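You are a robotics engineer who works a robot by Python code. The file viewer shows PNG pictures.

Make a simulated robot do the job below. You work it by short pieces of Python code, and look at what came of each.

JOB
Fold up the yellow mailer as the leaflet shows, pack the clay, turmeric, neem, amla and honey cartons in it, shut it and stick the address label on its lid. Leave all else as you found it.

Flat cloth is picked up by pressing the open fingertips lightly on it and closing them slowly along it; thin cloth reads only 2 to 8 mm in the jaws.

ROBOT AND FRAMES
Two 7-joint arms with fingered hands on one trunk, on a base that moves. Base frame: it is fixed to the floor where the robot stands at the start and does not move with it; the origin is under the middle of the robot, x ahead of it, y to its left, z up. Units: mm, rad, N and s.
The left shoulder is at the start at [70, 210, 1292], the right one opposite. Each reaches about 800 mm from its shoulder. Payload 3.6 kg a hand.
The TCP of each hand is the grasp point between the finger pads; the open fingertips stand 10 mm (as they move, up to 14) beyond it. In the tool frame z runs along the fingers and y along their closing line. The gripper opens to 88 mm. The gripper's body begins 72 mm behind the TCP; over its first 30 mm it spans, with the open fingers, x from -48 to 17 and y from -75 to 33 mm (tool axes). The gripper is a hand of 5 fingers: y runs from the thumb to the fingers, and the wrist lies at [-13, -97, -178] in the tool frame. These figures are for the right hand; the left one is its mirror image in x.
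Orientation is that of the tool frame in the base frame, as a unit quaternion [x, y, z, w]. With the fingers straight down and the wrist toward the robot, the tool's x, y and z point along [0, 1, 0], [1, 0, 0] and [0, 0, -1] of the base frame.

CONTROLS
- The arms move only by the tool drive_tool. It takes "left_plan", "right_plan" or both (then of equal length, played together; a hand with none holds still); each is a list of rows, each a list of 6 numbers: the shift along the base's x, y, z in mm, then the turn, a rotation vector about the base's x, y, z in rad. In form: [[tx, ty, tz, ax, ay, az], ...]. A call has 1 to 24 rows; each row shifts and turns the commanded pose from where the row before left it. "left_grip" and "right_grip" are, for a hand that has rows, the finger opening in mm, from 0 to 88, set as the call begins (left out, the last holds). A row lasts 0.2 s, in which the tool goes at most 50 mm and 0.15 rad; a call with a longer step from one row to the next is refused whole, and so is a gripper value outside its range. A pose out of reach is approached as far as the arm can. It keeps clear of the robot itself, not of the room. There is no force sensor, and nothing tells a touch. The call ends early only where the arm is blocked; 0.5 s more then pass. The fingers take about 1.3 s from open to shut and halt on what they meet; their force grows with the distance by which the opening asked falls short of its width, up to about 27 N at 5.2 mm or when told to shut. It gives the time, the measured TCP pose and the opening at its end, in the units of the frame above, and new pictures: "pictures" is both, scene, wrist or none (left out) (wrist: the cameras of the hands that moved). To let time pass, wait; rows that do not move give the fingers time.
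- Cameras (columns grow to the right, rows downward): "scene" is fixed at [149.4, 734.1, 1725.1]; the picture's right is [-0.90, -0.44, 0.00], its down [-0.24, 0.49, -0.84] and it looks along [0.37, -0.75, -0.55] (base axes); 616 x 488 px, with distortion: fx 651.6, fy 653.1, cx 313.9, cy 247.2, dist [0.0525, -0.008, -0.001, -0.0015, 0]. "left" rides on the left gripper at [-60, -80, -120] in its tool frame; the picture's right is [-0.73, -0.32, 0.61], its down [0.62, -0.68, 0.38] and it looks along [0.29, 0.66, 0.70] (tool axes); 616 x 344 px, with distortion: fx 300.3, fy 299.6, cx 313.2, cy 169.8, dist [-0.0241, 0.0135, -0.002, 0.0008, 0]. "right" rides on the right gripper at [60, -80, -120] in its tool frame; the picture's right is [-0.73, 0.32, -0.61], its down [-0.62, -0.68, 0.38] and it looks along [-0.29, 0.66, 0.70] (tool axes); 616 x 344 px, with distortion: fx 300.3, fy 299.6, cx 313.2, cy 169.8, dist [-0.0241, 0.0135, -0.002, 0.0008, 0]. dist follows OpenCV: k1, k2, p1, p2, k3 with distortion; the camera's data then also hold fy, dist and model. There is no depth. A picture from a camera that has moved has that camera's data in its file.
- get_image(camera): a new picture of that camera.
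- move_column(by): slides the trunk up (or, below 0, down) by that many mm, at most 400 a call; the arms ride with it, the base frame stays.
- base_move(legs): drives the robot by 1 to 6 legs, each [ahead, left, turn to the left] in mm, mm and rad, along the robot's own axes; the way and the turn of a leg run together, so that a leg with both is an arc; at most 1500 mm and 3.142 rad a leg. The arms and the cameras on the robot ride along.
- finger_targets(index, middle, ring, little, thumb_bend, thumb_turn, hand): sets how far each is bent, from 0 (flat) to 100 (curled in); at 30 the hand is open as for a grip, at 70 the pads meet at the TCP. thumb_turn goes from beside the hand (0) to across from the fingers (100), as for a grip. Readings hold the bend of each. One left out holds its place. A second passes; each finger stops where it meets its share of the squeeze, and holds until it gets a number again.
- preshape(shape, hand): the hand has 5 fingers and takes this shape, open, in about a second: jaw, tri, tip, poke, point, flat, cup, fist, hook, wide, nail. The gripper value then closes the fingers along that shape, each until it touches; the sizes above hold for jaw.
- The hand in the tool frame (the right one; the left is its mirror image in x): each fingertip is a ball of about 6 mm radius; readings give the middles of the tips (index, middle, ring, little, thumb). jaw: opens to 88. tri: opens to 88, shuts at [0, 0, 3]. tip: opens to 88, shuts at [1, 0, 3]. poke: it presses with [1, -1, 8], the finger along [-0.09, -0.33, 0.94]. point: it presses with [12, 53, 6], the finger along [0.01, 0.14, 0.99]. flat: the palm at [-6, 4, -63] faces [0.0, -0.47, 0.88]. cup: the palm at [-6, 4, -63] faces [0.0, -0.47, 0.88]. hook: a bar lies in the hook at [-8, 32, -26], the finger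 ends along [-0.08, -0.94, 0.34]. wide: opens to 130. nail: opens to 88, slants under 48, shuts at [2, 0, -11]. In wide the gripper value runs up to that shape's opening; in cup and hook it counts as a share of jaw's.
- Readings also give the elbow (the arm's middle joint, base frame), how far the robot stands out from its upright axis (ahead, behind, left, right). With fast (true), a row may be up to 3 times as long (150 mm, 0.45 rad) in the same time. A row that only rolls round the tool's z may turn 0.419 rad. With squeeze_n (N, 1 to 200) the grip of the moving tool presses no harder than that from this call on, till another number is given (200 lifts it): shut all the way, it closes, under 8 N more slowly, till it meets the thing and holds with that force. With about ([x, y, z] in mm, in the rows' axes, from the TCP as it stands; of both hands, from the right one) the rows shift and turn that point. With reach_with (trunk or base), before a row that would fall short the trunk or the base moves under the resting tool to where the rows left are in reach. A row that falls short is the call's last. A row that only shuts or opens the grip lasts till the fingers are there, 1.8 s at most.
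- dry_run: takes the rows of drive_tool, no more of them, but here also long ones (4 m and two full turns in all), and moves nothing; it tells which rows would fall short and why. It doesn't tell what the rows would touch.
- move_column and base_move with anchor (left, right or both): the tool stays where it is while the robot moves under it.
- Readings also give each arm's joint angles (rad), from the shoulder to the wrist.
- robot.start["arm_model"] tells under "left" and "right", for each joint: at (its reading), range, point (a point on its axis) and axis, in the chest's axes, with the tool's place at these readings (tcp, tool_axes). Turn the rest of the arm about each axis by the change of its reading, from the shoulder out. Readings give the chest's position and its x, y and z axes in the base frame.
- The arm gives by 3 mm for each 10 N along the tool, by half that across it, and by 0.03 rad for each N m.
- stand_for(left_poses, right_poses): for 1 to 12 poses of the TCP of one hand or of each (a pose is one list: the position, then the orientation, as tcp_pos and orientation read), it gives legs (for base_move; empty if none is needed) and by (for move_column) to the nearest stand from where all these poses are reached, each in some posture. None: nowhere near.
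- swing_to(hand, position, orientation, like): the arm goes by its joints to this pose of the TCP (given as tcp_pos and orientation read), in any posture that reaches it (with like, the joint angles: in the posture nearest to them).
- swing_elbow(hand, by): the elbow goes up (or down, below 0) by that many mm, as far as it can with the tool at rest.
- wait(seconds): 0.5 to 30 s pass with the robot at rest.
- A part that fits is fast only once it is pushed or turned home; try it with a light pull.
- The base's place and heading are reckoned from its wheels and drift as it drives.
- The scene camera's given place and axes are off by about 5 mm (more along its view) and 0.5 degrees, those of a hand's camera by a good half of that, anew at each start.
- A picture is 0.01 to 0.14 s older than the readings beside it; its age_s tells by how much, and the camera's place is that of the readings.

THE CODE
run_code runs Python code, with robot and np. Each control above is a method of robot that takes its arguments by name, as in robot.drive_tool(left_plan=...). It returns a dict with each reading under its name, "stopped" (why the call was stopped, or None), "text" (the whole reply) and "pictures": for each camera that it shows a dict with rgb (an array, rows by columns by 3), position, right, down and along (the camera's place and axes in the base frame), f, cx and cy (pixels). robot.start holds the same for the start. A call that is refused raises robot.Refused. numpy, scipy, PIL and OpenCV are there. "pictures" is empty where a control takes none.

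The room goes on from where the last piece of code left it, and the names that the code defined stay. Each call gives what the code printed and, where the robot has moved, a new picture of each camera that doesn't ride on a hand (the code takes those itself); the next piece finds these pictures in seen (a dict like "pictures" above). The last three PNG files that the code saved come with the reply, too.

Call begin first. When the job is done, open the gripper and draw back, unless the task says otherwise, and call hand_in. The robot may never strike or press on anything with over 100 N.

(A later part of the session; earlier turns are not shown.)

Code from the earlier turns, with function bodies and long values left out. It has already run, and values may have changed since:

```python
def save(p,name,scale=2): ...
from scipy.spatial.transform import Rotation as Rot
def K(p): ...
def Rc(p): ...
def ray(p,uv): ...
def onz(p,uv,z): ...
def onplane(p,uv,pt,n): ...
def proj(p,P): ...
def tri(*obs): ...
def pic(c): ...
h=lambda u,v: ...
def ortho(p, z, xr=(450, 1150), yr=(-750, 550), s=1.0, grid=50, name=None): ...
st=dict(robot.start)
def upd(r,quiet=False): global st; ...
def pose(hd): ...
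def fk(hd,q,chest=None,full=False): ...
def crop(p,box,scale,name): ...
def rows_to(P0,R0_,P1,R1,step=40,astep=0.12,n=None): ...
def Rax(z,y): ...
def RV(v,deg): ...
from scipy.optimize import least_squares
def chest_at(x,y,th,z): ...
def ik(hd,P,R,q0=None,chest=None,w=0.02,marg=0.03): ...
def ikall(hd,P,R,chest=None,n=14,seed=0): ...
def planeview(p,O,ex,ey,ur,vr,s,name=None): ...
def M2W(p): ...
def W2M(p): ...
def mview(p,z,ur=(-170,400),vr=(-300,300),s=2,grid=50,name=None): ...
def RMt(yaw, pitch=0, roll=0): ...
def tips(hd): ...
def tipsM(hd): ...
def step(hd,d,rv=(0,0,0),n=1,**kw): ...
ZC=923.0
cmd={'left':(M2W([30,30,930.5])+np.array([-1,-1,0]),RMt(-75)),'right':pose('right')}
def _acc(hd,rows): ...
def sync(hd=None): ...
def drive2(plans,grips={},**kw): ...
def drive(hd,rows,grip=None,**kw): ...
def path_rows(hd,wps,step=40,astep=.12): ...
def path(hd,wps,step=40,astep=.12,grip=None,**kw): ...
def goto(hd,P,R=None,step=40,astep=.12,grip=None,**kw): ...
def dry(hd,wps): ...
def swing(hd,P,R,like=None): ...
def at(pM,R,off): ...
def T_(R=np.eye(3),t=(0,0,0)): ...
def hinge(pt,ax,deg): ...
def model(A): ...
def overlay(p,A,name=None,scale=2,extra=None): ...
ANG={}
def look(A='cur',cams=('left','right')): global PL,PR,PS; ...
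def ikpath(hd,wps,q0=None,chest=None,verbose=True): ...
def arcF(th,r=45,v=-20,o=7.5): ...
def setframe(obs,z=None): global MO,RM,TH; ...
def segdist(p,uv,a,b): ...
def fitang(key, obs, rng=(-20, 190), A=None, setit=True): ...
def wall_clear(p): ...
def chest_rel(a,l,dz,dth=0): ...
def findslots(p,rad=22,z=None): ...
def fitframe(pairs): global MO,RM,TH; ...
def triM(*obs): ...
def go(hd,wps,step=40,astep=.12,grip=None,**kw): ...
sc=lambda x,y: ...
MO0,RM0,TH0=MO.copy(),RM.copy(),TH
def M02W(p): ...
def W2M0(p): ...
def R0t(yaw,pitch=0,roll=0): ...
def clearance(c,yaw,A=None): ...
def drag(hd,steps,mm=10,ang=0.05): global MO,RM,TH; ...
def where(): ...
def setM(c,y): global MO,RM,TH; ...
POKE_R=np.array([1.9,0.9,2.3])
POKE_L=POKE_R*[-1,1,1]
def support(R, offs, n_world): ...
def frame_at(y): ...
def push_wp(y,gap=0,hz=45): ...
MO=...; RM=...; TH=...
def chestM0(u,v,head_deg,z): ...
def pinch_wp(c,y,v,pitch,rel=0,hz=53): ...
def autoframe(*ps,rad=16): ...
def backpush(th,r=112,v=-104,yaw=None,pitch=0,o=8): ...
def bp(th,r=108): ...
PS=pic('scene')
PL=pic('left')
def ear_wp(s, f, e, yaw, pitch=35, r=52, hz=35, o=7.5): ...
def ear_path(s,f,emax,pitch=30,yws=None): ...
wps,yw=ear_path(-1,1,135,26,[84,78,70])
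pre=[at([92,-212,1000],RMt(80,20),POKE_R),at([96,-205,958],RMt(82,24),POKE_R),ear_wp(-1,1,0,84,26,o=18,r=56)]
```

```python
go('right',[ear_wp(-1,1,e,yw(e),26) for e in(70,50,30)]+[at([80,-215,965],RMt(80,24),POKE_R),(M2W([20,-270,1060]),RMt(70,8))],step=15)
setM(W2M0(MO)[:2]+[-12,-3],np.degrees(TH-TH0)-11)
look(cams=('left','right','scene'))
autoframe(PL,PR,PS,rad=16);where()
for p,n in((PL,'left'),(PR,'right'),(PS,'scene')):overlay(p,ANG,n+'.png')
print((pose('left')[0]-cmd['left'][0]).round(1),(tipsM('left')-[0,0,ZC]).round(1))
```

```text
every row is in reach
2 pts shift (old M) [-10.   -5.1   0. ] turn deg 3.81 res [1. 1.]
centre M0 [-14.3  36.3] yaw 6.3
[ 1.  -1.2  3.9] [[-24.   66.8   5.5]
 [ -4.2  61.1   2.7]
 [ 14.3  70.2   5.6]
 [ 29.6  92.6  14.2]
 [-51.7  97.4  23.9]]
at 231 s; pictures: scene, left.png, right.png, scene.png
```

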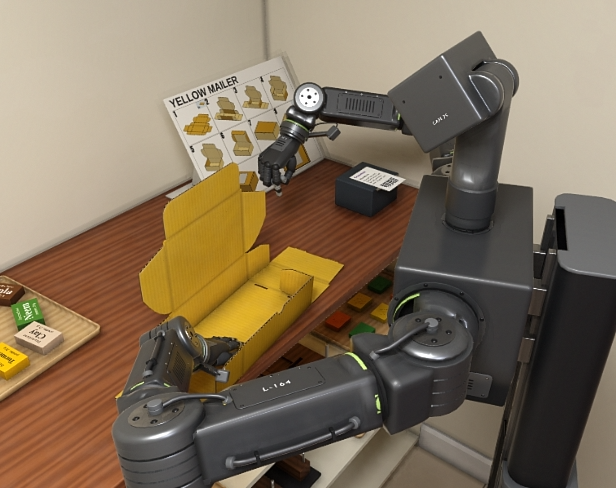

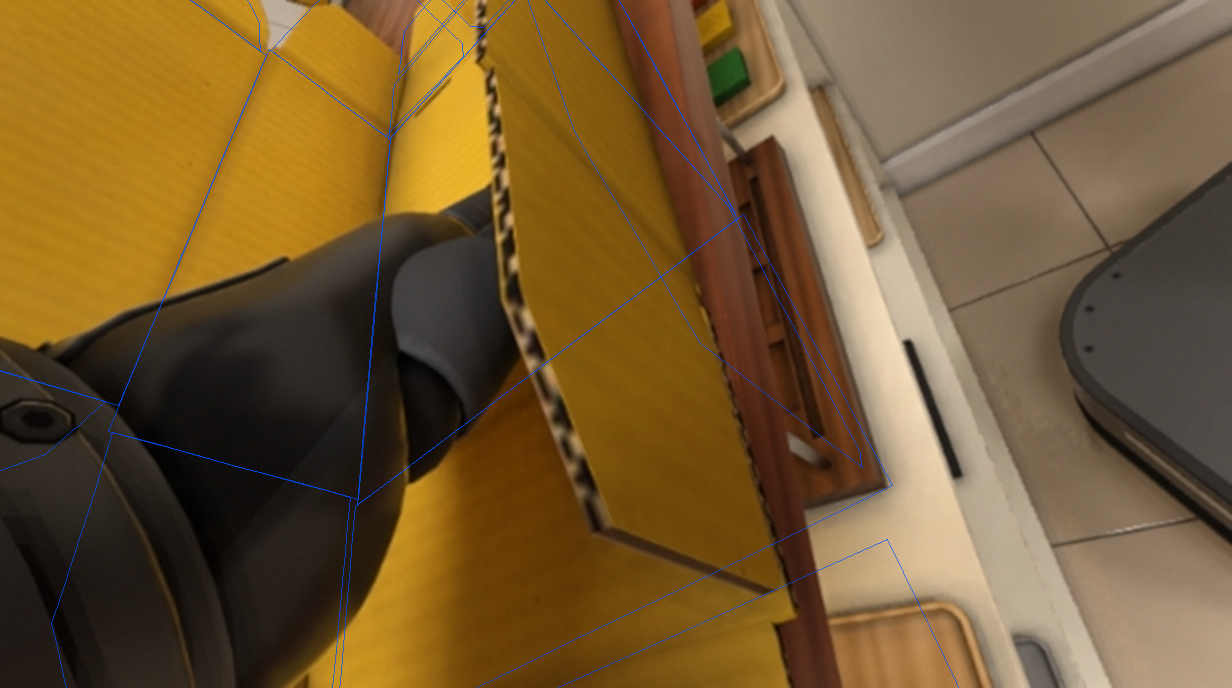

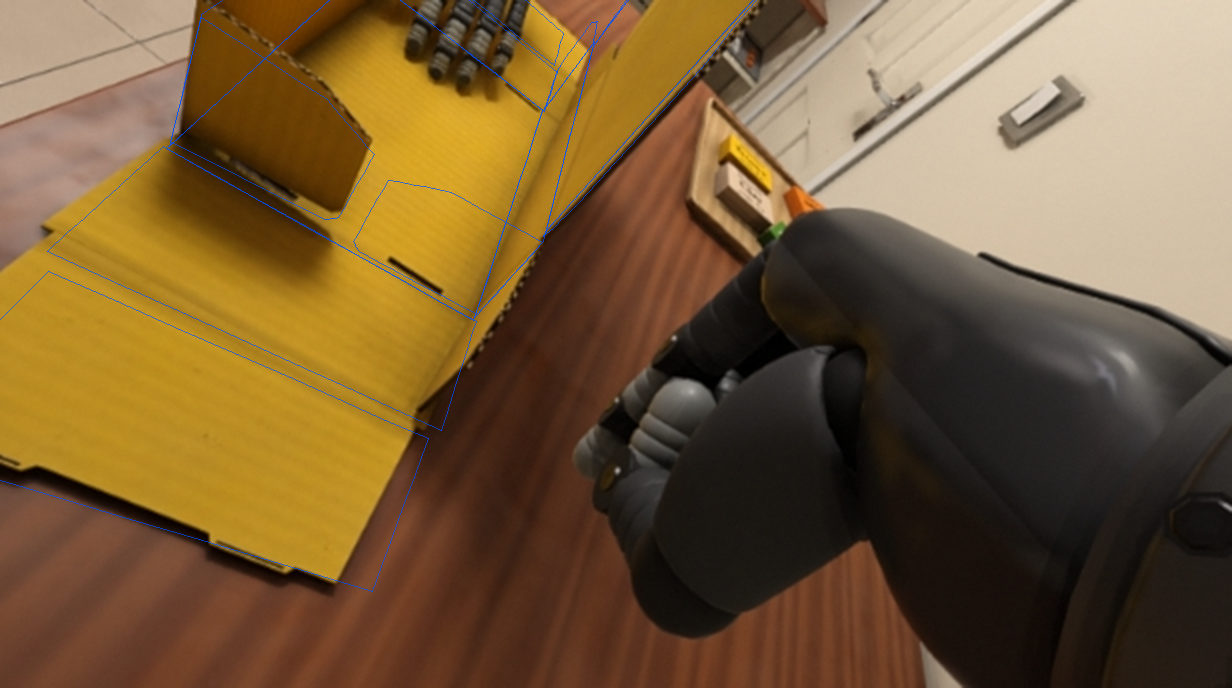

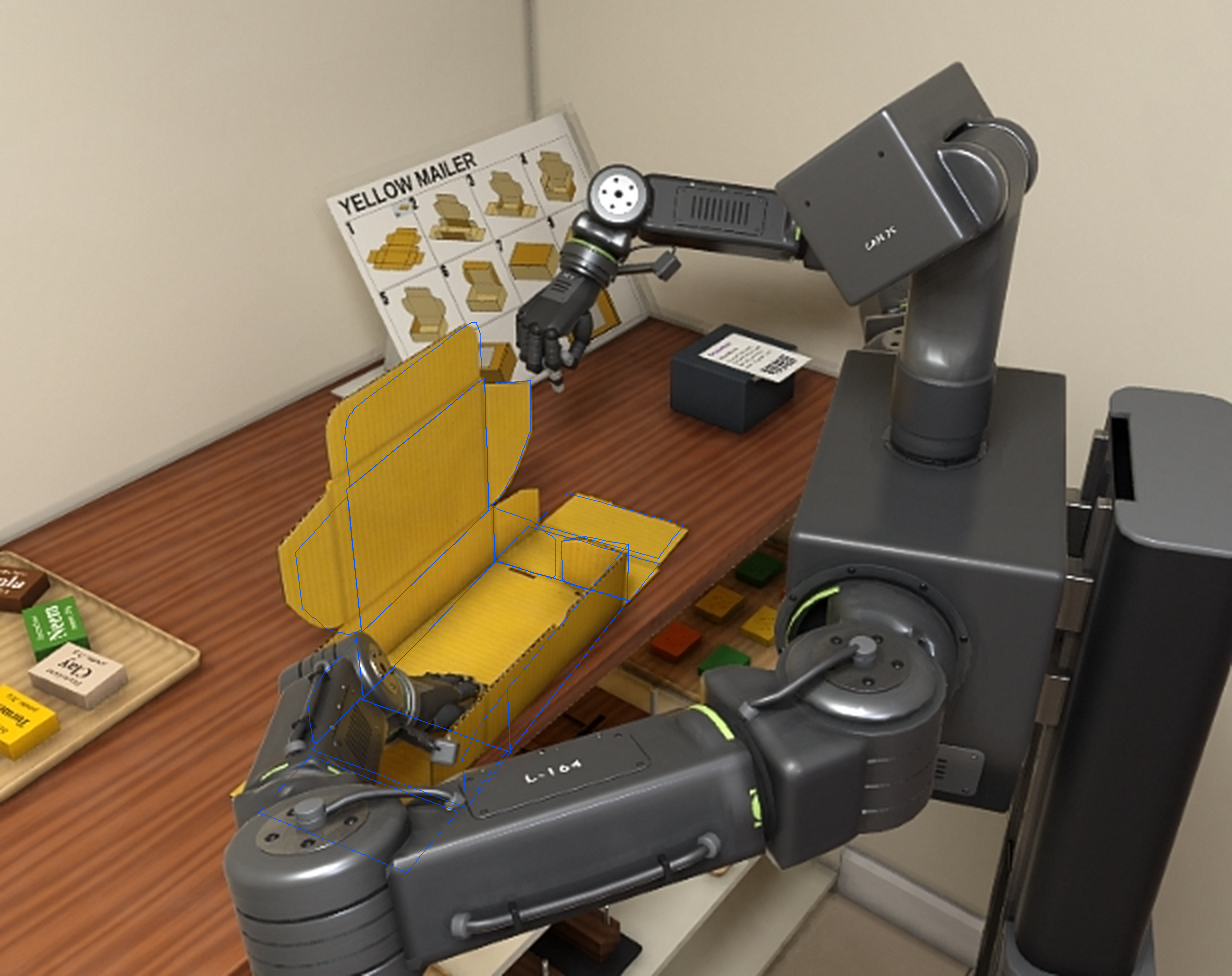

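```python
def fit(obs,keys=(),frame=True,verbose=True):
    # obs: (pic, uv(2x px), spec) ; spec = (u,v) on the base plane | (panel,i) vertex | (panel,i,j) edge
    global MO,RM,TH
    def res(x):
        A=dict(ANG);A.update(zip(keys,x[3:]));m=model(A)
        th=TH+(x[2]/200 if frame else 0);R=Rot.from_rotvec([0,0,th]).as_matrix();o=MO+(np.r_[x[:2],0] if frame else 0);out=[]
        for p,uv,sp in obs:
            c,d=ray(p,h(*uv))
            if isinstance(sp[0],str):
                X=o+R@m[sp[0]][sp[1]]
                if len(sp)==3:
                    e=R@(m[sp[0]][sp[2]]-m[sp[0]][sp[1]]);n=np.cross(e,d);out+=[(X-c)@n/np.linalg.norm(n),0,0];continue
            else: X=o+R@np.array([sp[0],sp[1],ZC if len(sp)==2 else ZC+sp[2]])
            out+=list((X-c)-d*((X-c)@d))
        return np.r_[out,1e-3*x[:3]]
    s=least_squares(res,np.r_[0,0,0,[ANG.get(k,0) for k in keys]],diff_step=None,x_scale=1.0)
    e=np.linalg.norm(s.fun[:-3].reshape(-1,3),axis=1)
    if frame:
        MO=MO+np.r_[s.x[:2],0];TH+=s.x[2]/200;RM=Rot.from_rotvec([0,0,TH]).as_matrix()
    ANG.update({k:round(float(v),1) for k,v in zip(keys,s.x[3:])})
    if verbose:print('res',e.round(1),{k:ANG[k] for k in keys});where()
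def redraw():
    for p,n in((PL,'left'),(PR,'right'),(PS,'scene')):overlay(p,ANG,n+'.png')
ANG['BR']=10
fit([(PR,(335,580),('IR',1)),(PR,(42,226),('SR',2)),(PR,(415,275),(41,-111.5)),(PR,(524,95),(41,111.5)),(PS,(573,496),('IR',1)),(PS,(685,530),('IR',2)),(PS,(522,573),(41,-111.5)),(PS,(658,567),('SR',2)),(PL,(794,618),('SL',2)),
 (PS,(538,490),('BR',3)),(PR,(468,368),('BR',3)),(PS,(360,628),('L',0)),(PS,(490,508),('L',1)),(PS,(329,481),('L',3)),(PS,(481,378),('L',2)),(PR,(371,140),('FR',3)),(PL,(597,530),('FL',3)),(PL,(510,295),('FL',4)),(PR,(200,3),('F',2)),(PS,(279,548),('WL',4)),(PS,(531,383),('WR',4))],keys=('B','BR','L','F','FR','FL','WL','WR','SR','IR')[:8])
redraw()
```

```text
res [3.9 2.6 2.1 2.9 2.4 3.2 1.4 2.8 2.8 1.7 2.7 6.  5.  1.8 1.5 0.  2.  3.2 3.1 0.6 2.1] {'B': 97.4, 'BR': 1.5, 'L': -8.8, 'F': 84.8, 'FR': 90.5, 'FL': -0.6, 'WL': -3.1, 'WR': 15.6}
centre M0 [-6.3 41.6] yaw 2.3
at 231 s; pictures: left.png, right.png, scene.png
```

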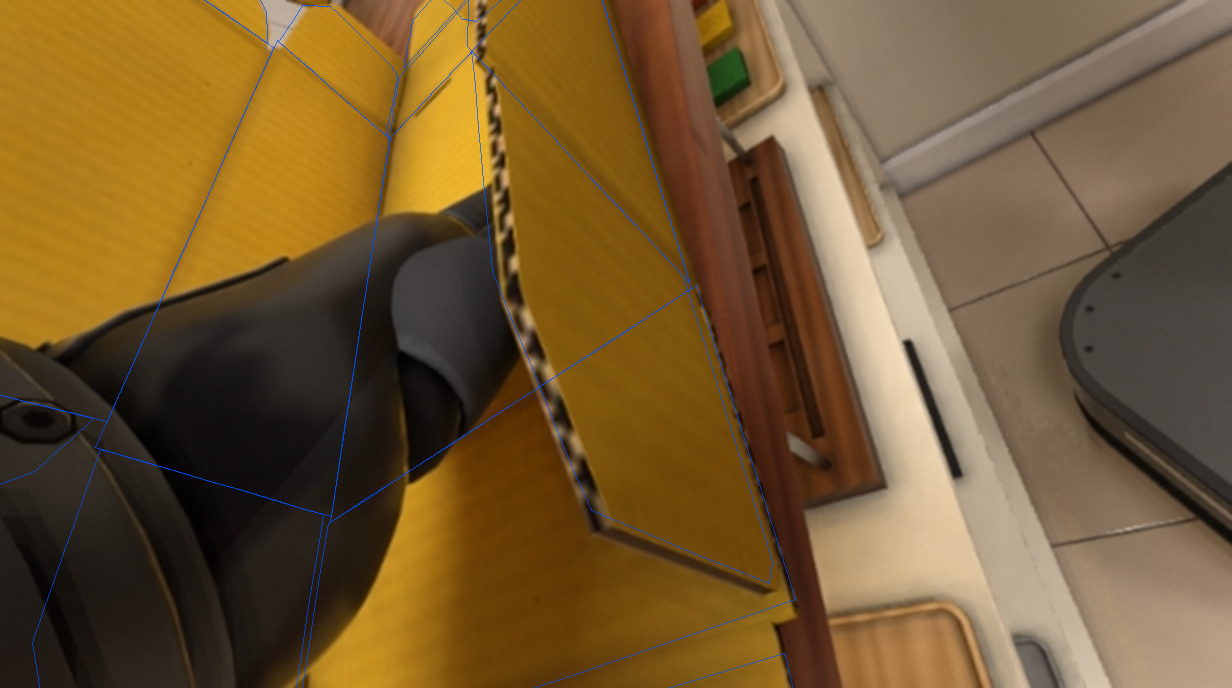

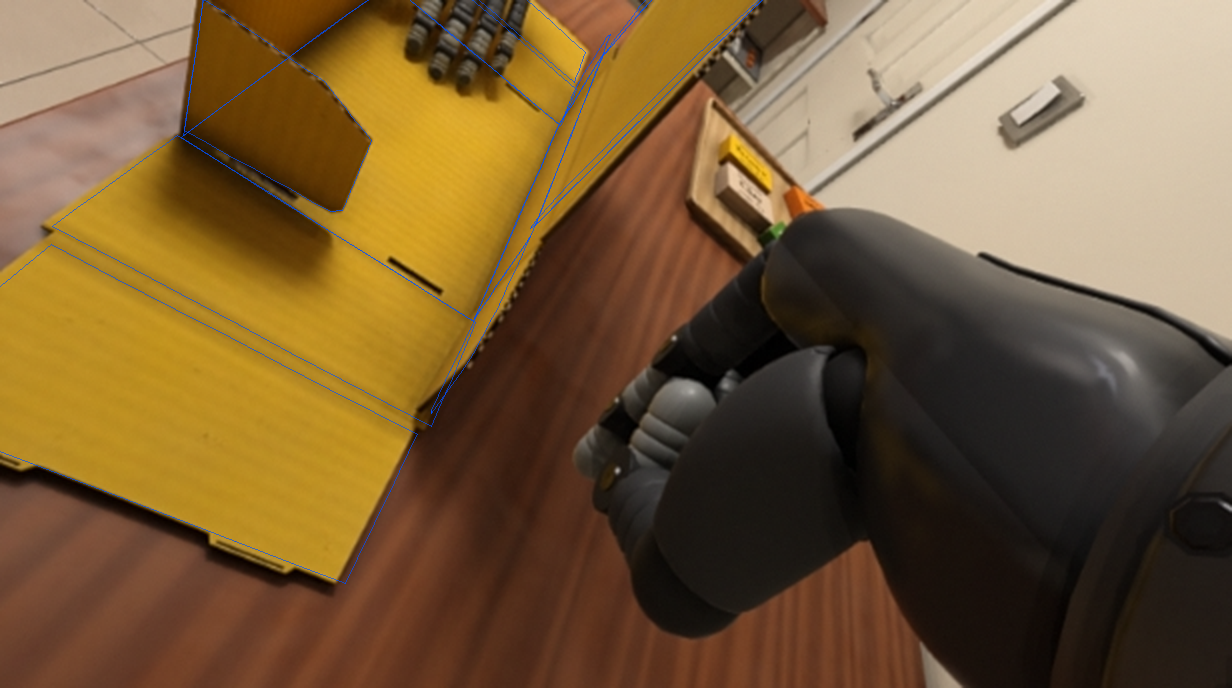

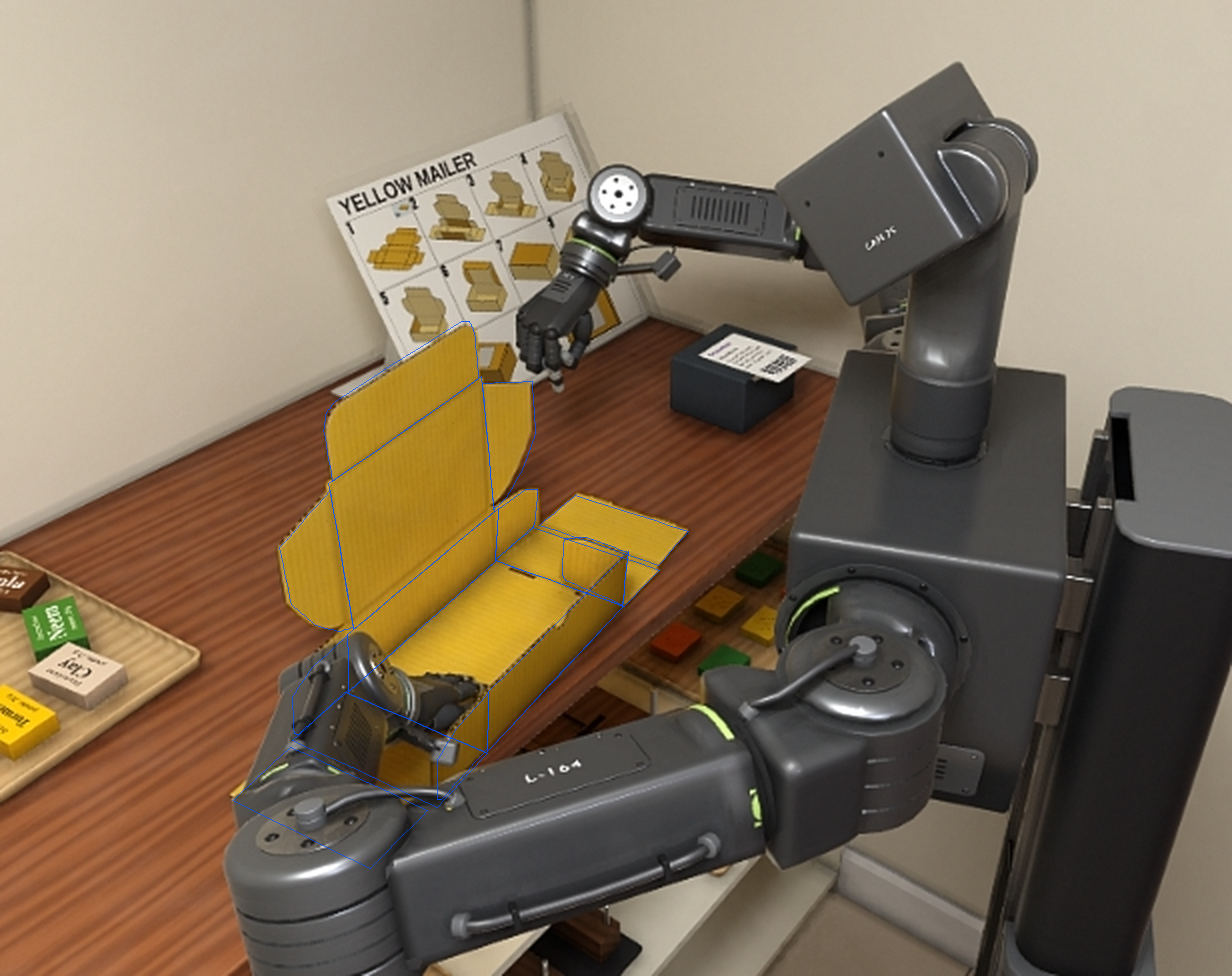

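```python
ANG.update(B=92,L=-2,BR=2,F=87)
def lidpush(th,r=175,v=-70,yaw=55,pitch=25,o=7.5):
    t=np.radians(th);d=np.array([np.cos(t),0,np.sin(t)]);n=np.array([-np.sin(t),0,np.cos(t)])
    return at(np.array([77,v,ZC])+r*d+n*o,RMt(yaw,pitch),POKE_R)
wps=[(M2W([-10,-180,1095]),RMt(60,15)),lidpush(90,o=35)]+[lidpush(t) for t in(90,82,74,66,60)]
go('right',wps,step=20)
look(cams=('scene',));overlay(PS,dict(ANG,B=68,L=-10),'a.png')
go('right',[lidpush(t) for t in(70,82)]+[lidpush(90,o=35),(M2W([20,-270,1080]),RMt(75,8))],step=20)
ANG.update(B=85,L=-3)
look(cams=('right','scene'))
```

```text
every row is in reach
every row is in reach
at 240 s; pictures: scene, a.png, right.png, scene.png
```

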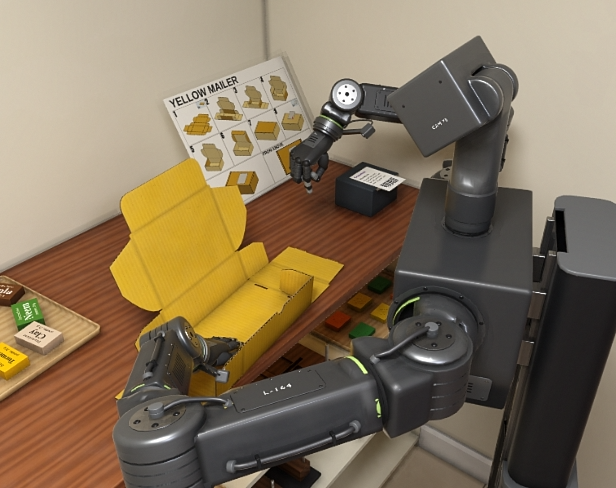

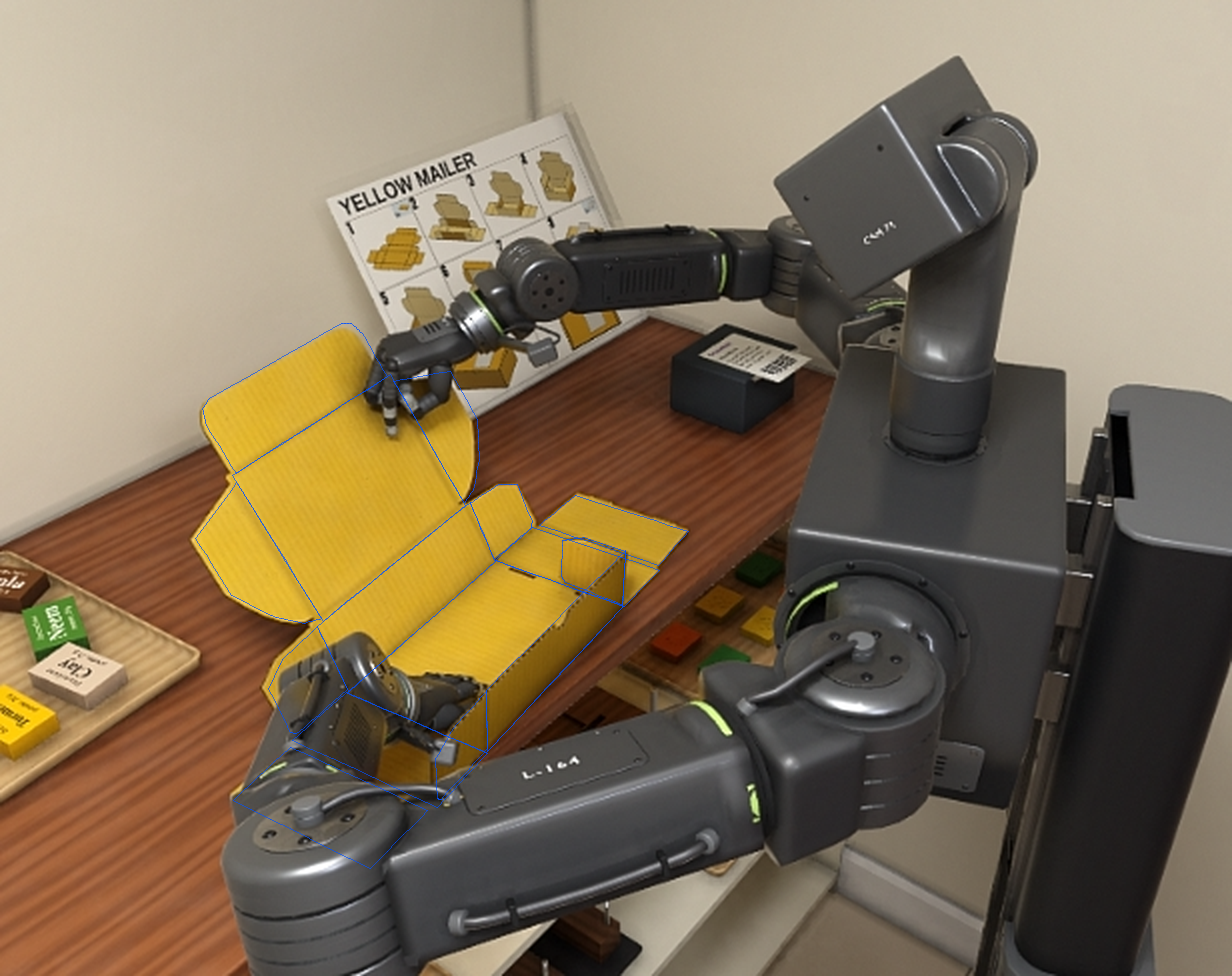

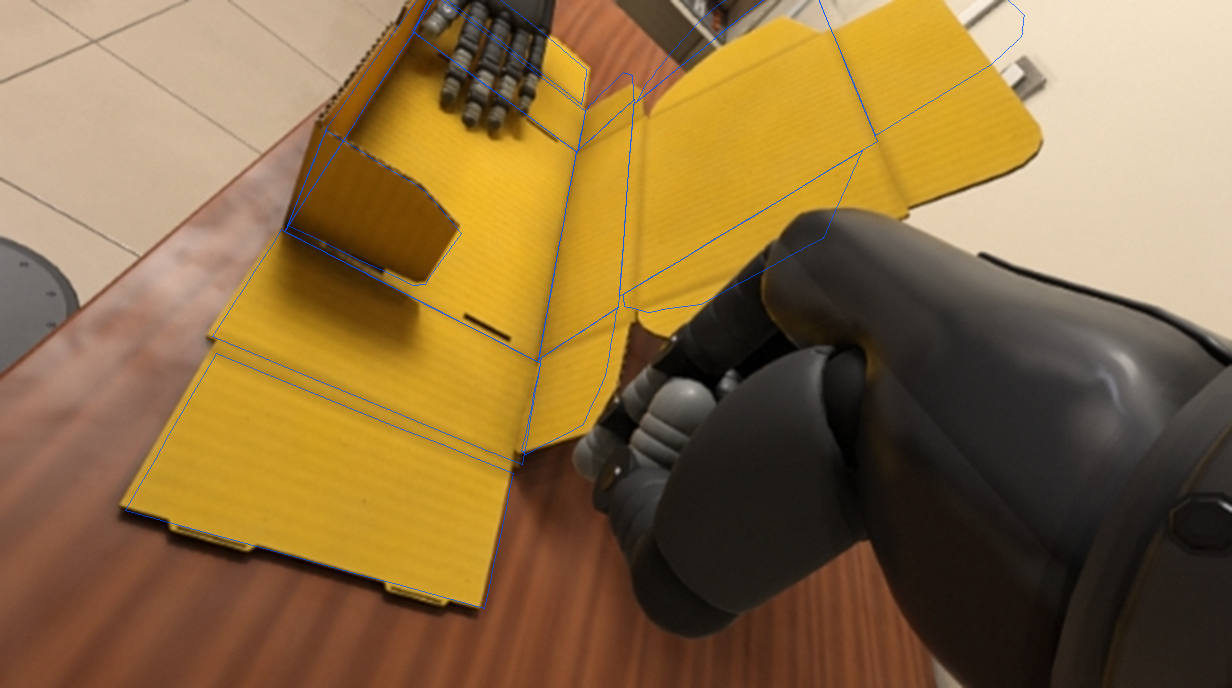

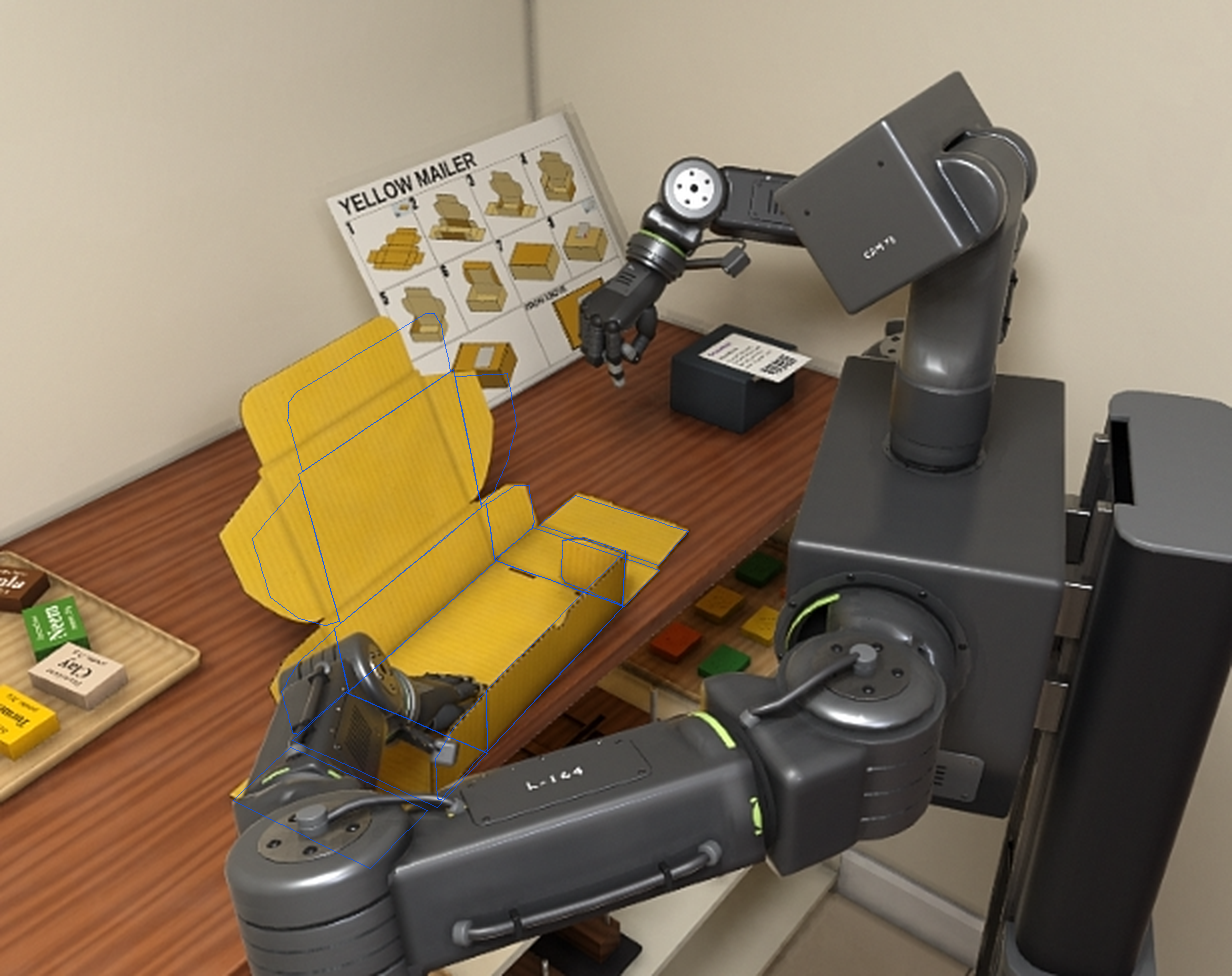

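```python
ANG.update(B=76,L=-7)
def ear_wp(s,f,e,yaw,pitch=35,r=52,hz=35,o=7.5,du=0):
    t=np.radians(e);d=np.array([-f*np.sin(t),s*np.cos(t),0]);n=np.array([f*np.cos(t),s*np.sin(t),0])
    return at(np.array([77*f+du,116*s,ZC+hz])+r*d+o*n,RMt(-s*yaw,pitch),POKE_L if s>0 else POKE_R)
def bear(e,s=-1,o=7.5): return ear_wp(s,1,e,np.interp(e,[0,90,135],[88,80,70]),33,r=np.interp(e,[0,60],[57,52]),hz=32,du=np.interp(e,[0,30],[8,4]),o=o)
pre=[at([100,-235,1000],RMt(82,22),POKE_R),at([104,-210,957],RMt(86,31),POKE_R),bear(0,o=17)]
wps=[bear(e) for e in(0,15,30,45,60)]
if dry('right',pre+wps+[bear(e) for e in(90,120,135)]):
    go('right',pre,step=20)
    go('right',wps,step=8)
    ANG.update(BR=60,B=82)
    look(cams=('right','scene'))
```

```text
every row is in reach
every row is in reach
every row is in reach
at 246 s; pictures: scene, right.png, scene.png
```

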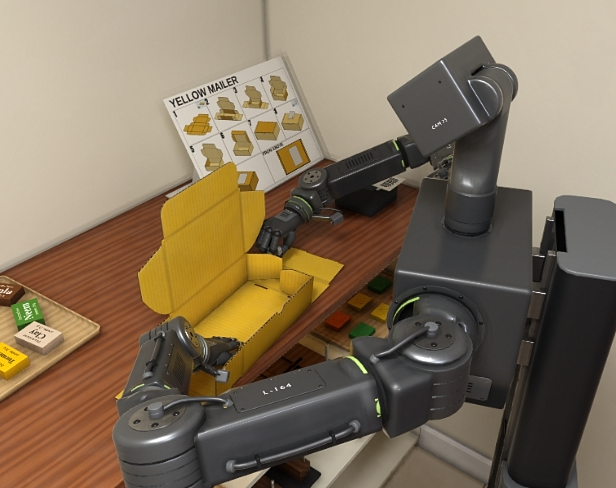

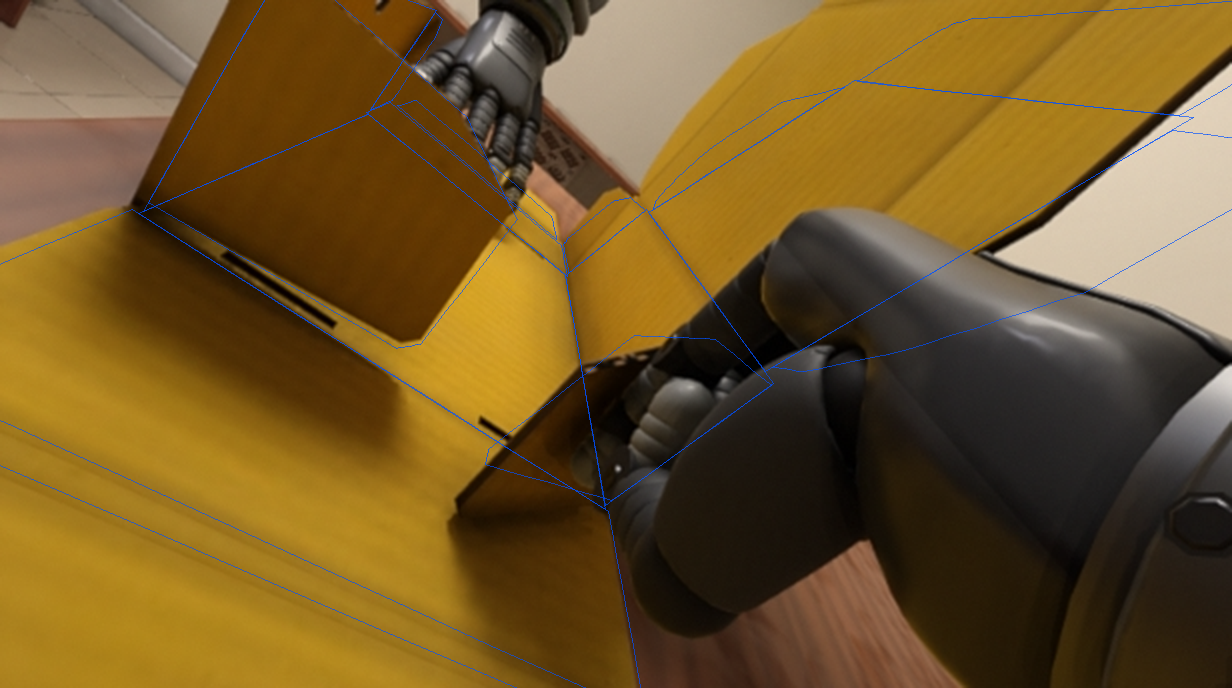

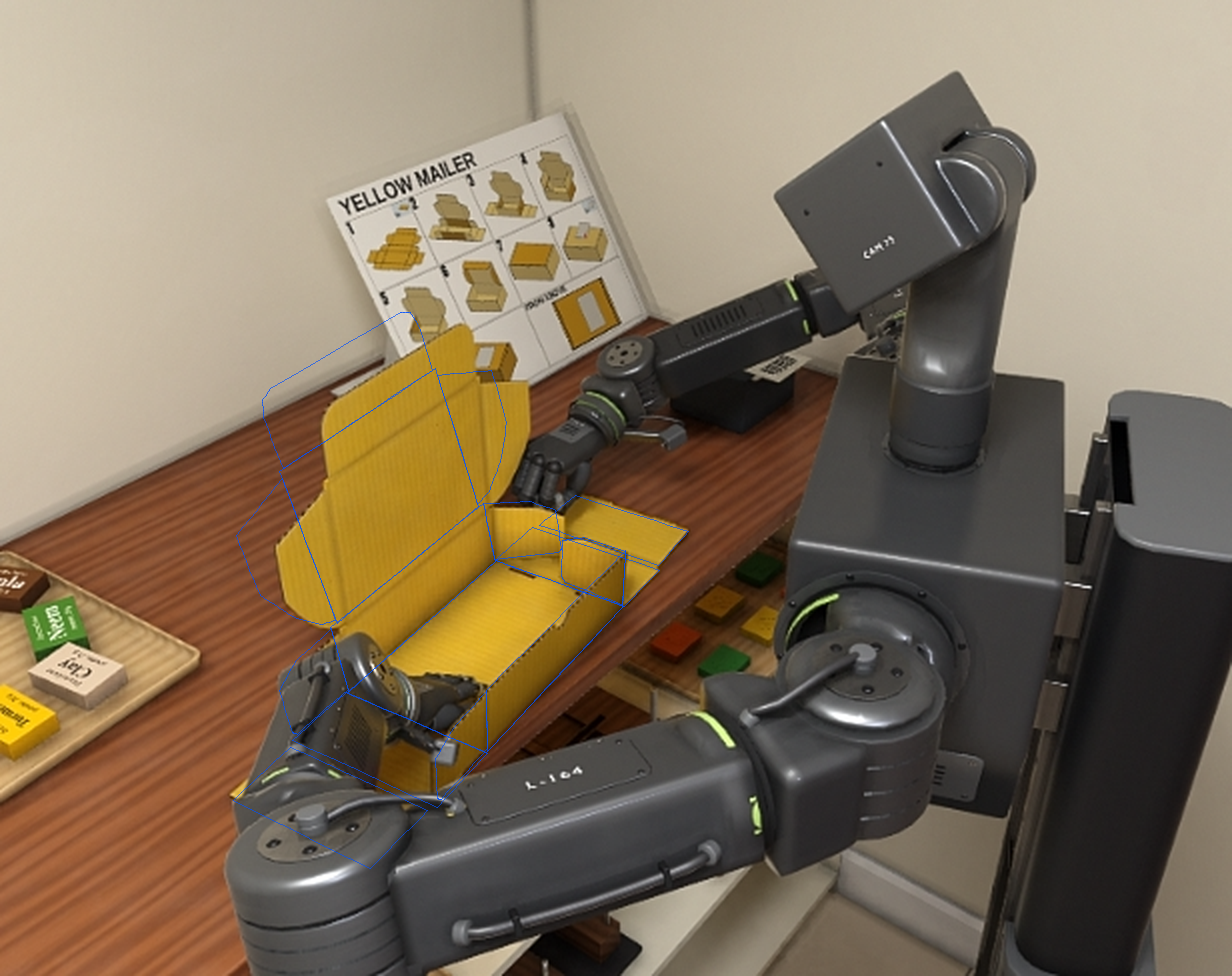

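```python
def bear(e,s=-1,o=7.5): return ear_wp(s,1,e,np.interp(e,[0,90,135],[88,78,68]),33,r=np.interp(e,[0,60],[57,52]),hz=np.interp(e,[0,60,80],[32,32,39]),du=np.interp(e,[0,30,80],[8,4,1]),o=o)
go('right',[bear(e) for e in(70,80,92,105)],step=8)
ANG.update(BR=105,B=90,L=-2)
look(cams=('right','scene'))
```

```text
every row is in reach
at 248 s; pictures: scene, right.png, scene.png
```

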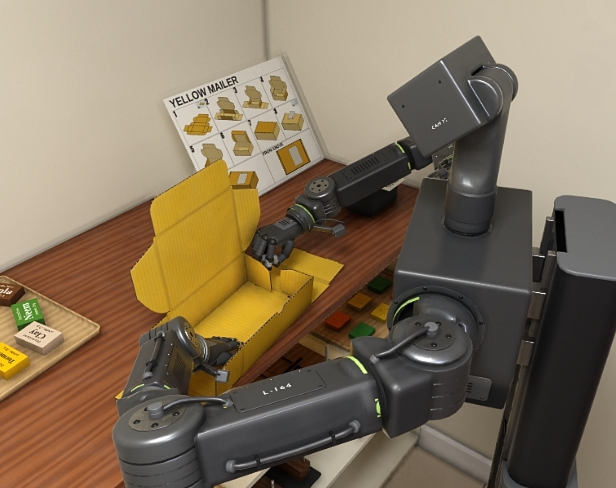

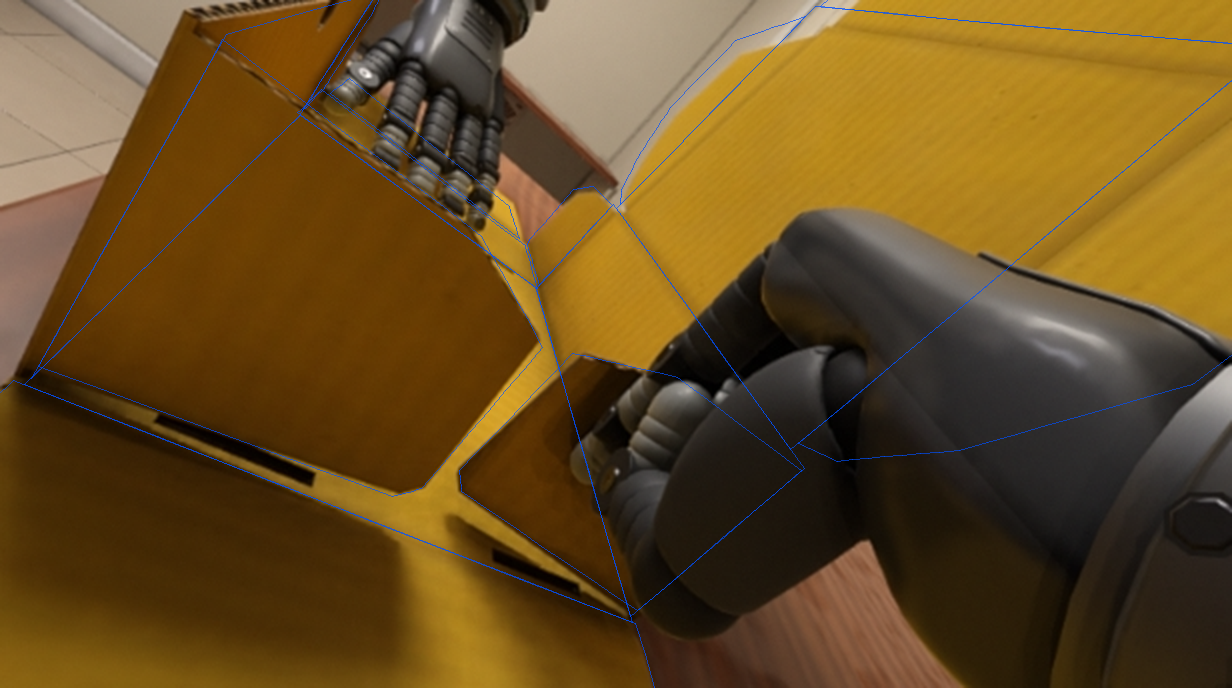

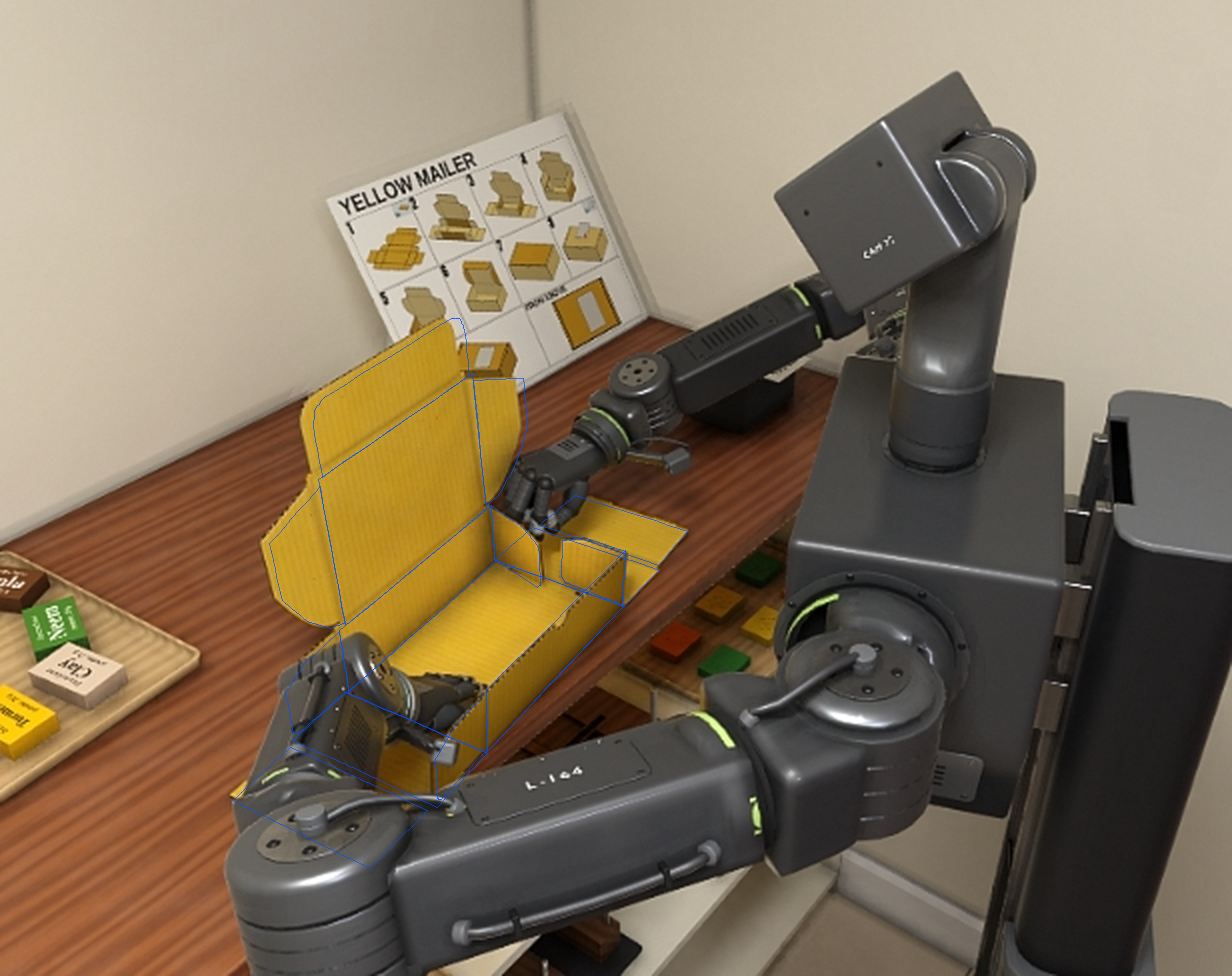

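```python
go('right',[bear(e) for e in(115,125,136)],step=8)
go('right',[bear(e) for e in(122,105,88)]+[at([25,-190,985],RMt(75,28),POKE_R),(M2W([-10,-250,1080]),RMt(65,5))],step=15)
ANG.update(BR=94,B=86,L=-2)
look(cams=('right','scene'))
print(wall_clear(st['right_elbow']),st['chest position'])
```

```text
every row is in reach
every row is in reach
159.63400000000007 [248.9, -58.6, 1182.3]
at 254 s; pictures: scene, right.png, scene.png
```

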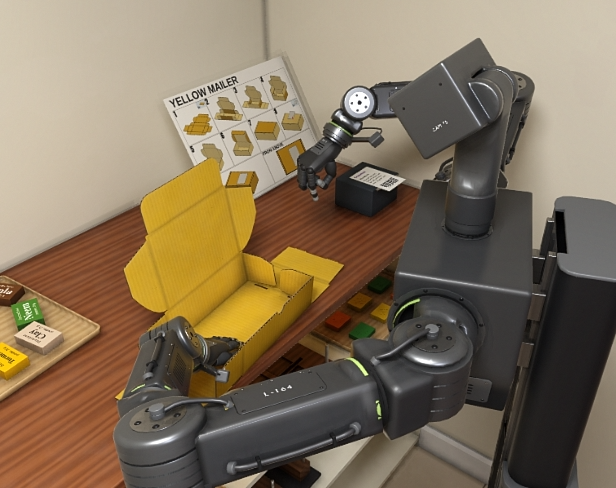

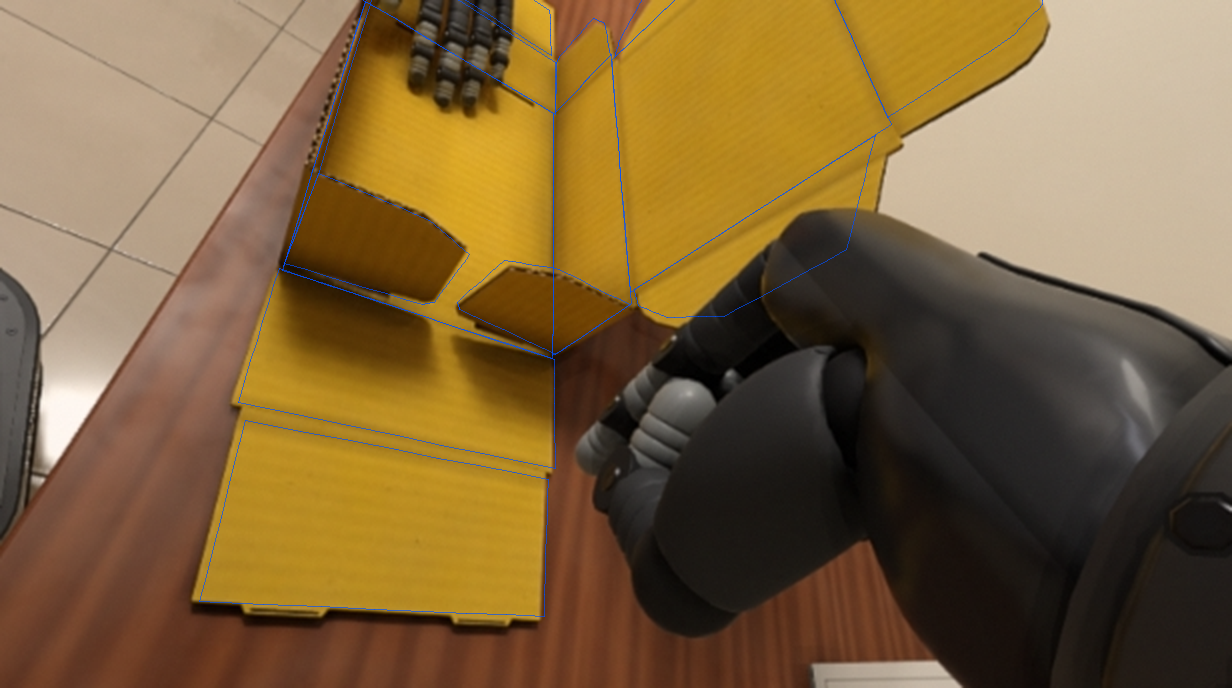

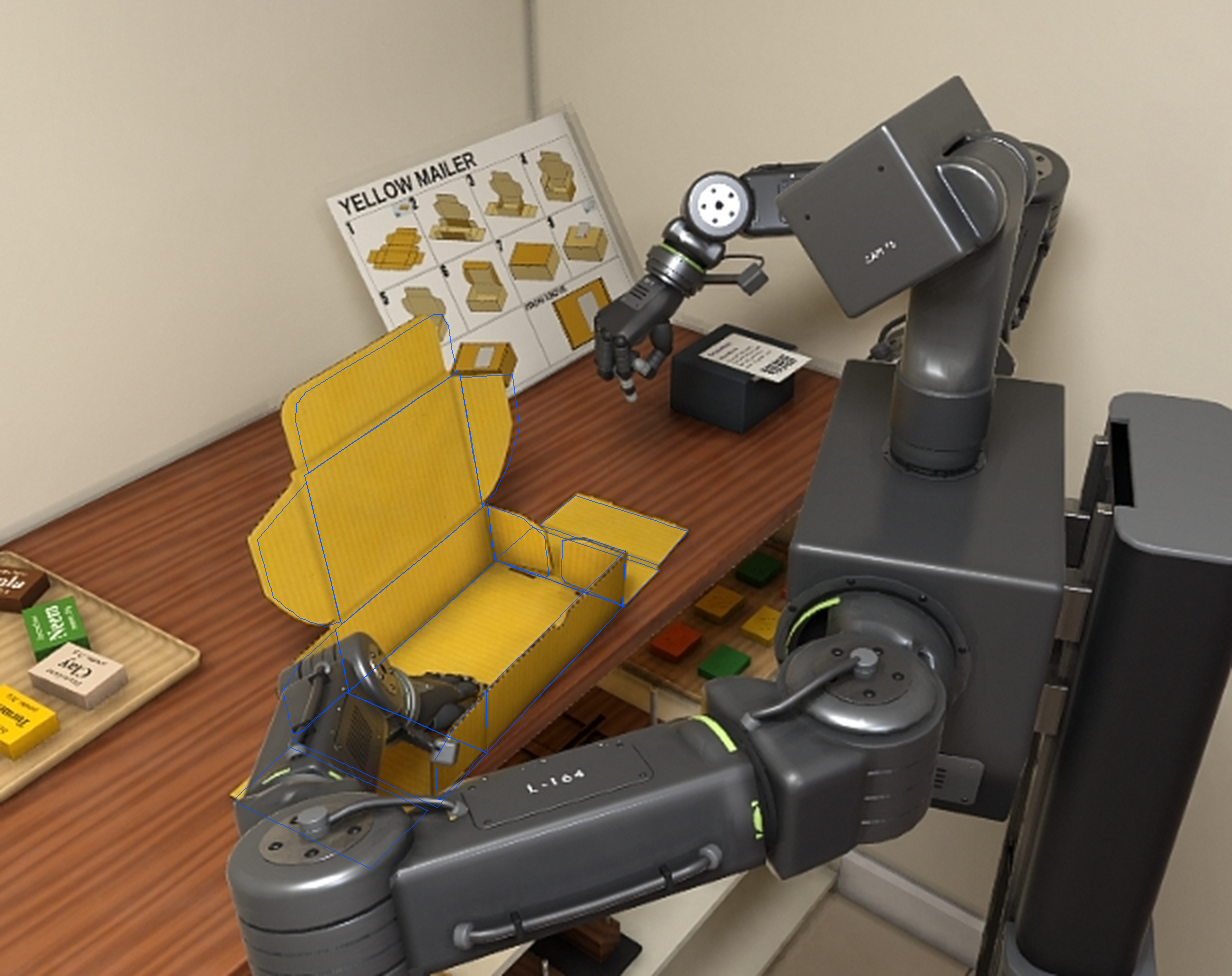

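```python
ANG.update(BR=91,FR=91,B=85,L=-4,F=86)
P,R=cmd['left']
go('left',[(P+RM@[6,0,20],R),(P+RM@[8,40,90],R),(M2W([-10,250,1080]),RMt(-65,5))],step=20)
upd(robot.preshape(shape='poke',hand='left'))
def base_to(u,v,head,anchor=None):
    x,y,th=st['robot x, y, heading'];T=M02W([u,v,0]);th1=TH0+np.radians(head)
    d=Rot.from_rotvec([0,0,-th1]).as_matrix()@(T-[x,y,0])
    legs=[]
    if abs(th1-th)>0.01:legs.append([0,0,float(th1-th)])
    else:d=Rot.from_rotvec([0,0,-th]).as_matrix()@(T-[x,y,0])
    legs.append([float(d[0]),float(d[1]),0])
    kw={'anchor':anchor} if anchor else {}
    r=upd(robot.base_move(legs=legs,**kw));sync()
    x,y,th=st['robot x, y, heading'];print('stand M0',W2M0([x,y,0])[:2].round(),round(np.degrees(th-TH0),1),'wall',round(wall_clear(st['right_elbow'])))
    return r
print(W2M0(np.r_[st['robot x, y, heading'][:2],0]))
base_to(-475,50,0,anchor='both')
upd(robot.move_column(by=40,anchor='both'));sync()
print(W2M(pose('left')[0]),W2M(pose('right')[0]),st['left_joint angles'],st['right_joint angles'],st['chest position'])
look(cams=('left','right','scene'))
```

```text
every row is in reach
left off cmd by (M) [ 2.3  3.  -1.5] 0.006
[-451.845   11.663    0.   ]
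stand M0 [-468.   47.] -0.1 wall 188
[  -7.613  249.696 1079.6  ] [  -8.187 -252.617 1078.4  ] [1.785, 1.381, -1.731, 2.044, 1.988, -0.937, -0.546] [0.897, 1.211, -0.677, 1.897, 1.854, -1.265, -0.618] [230.3, -19.2, 1225.1]
at 264 s; pictures: scene, left.png, right.png, scene.png
```

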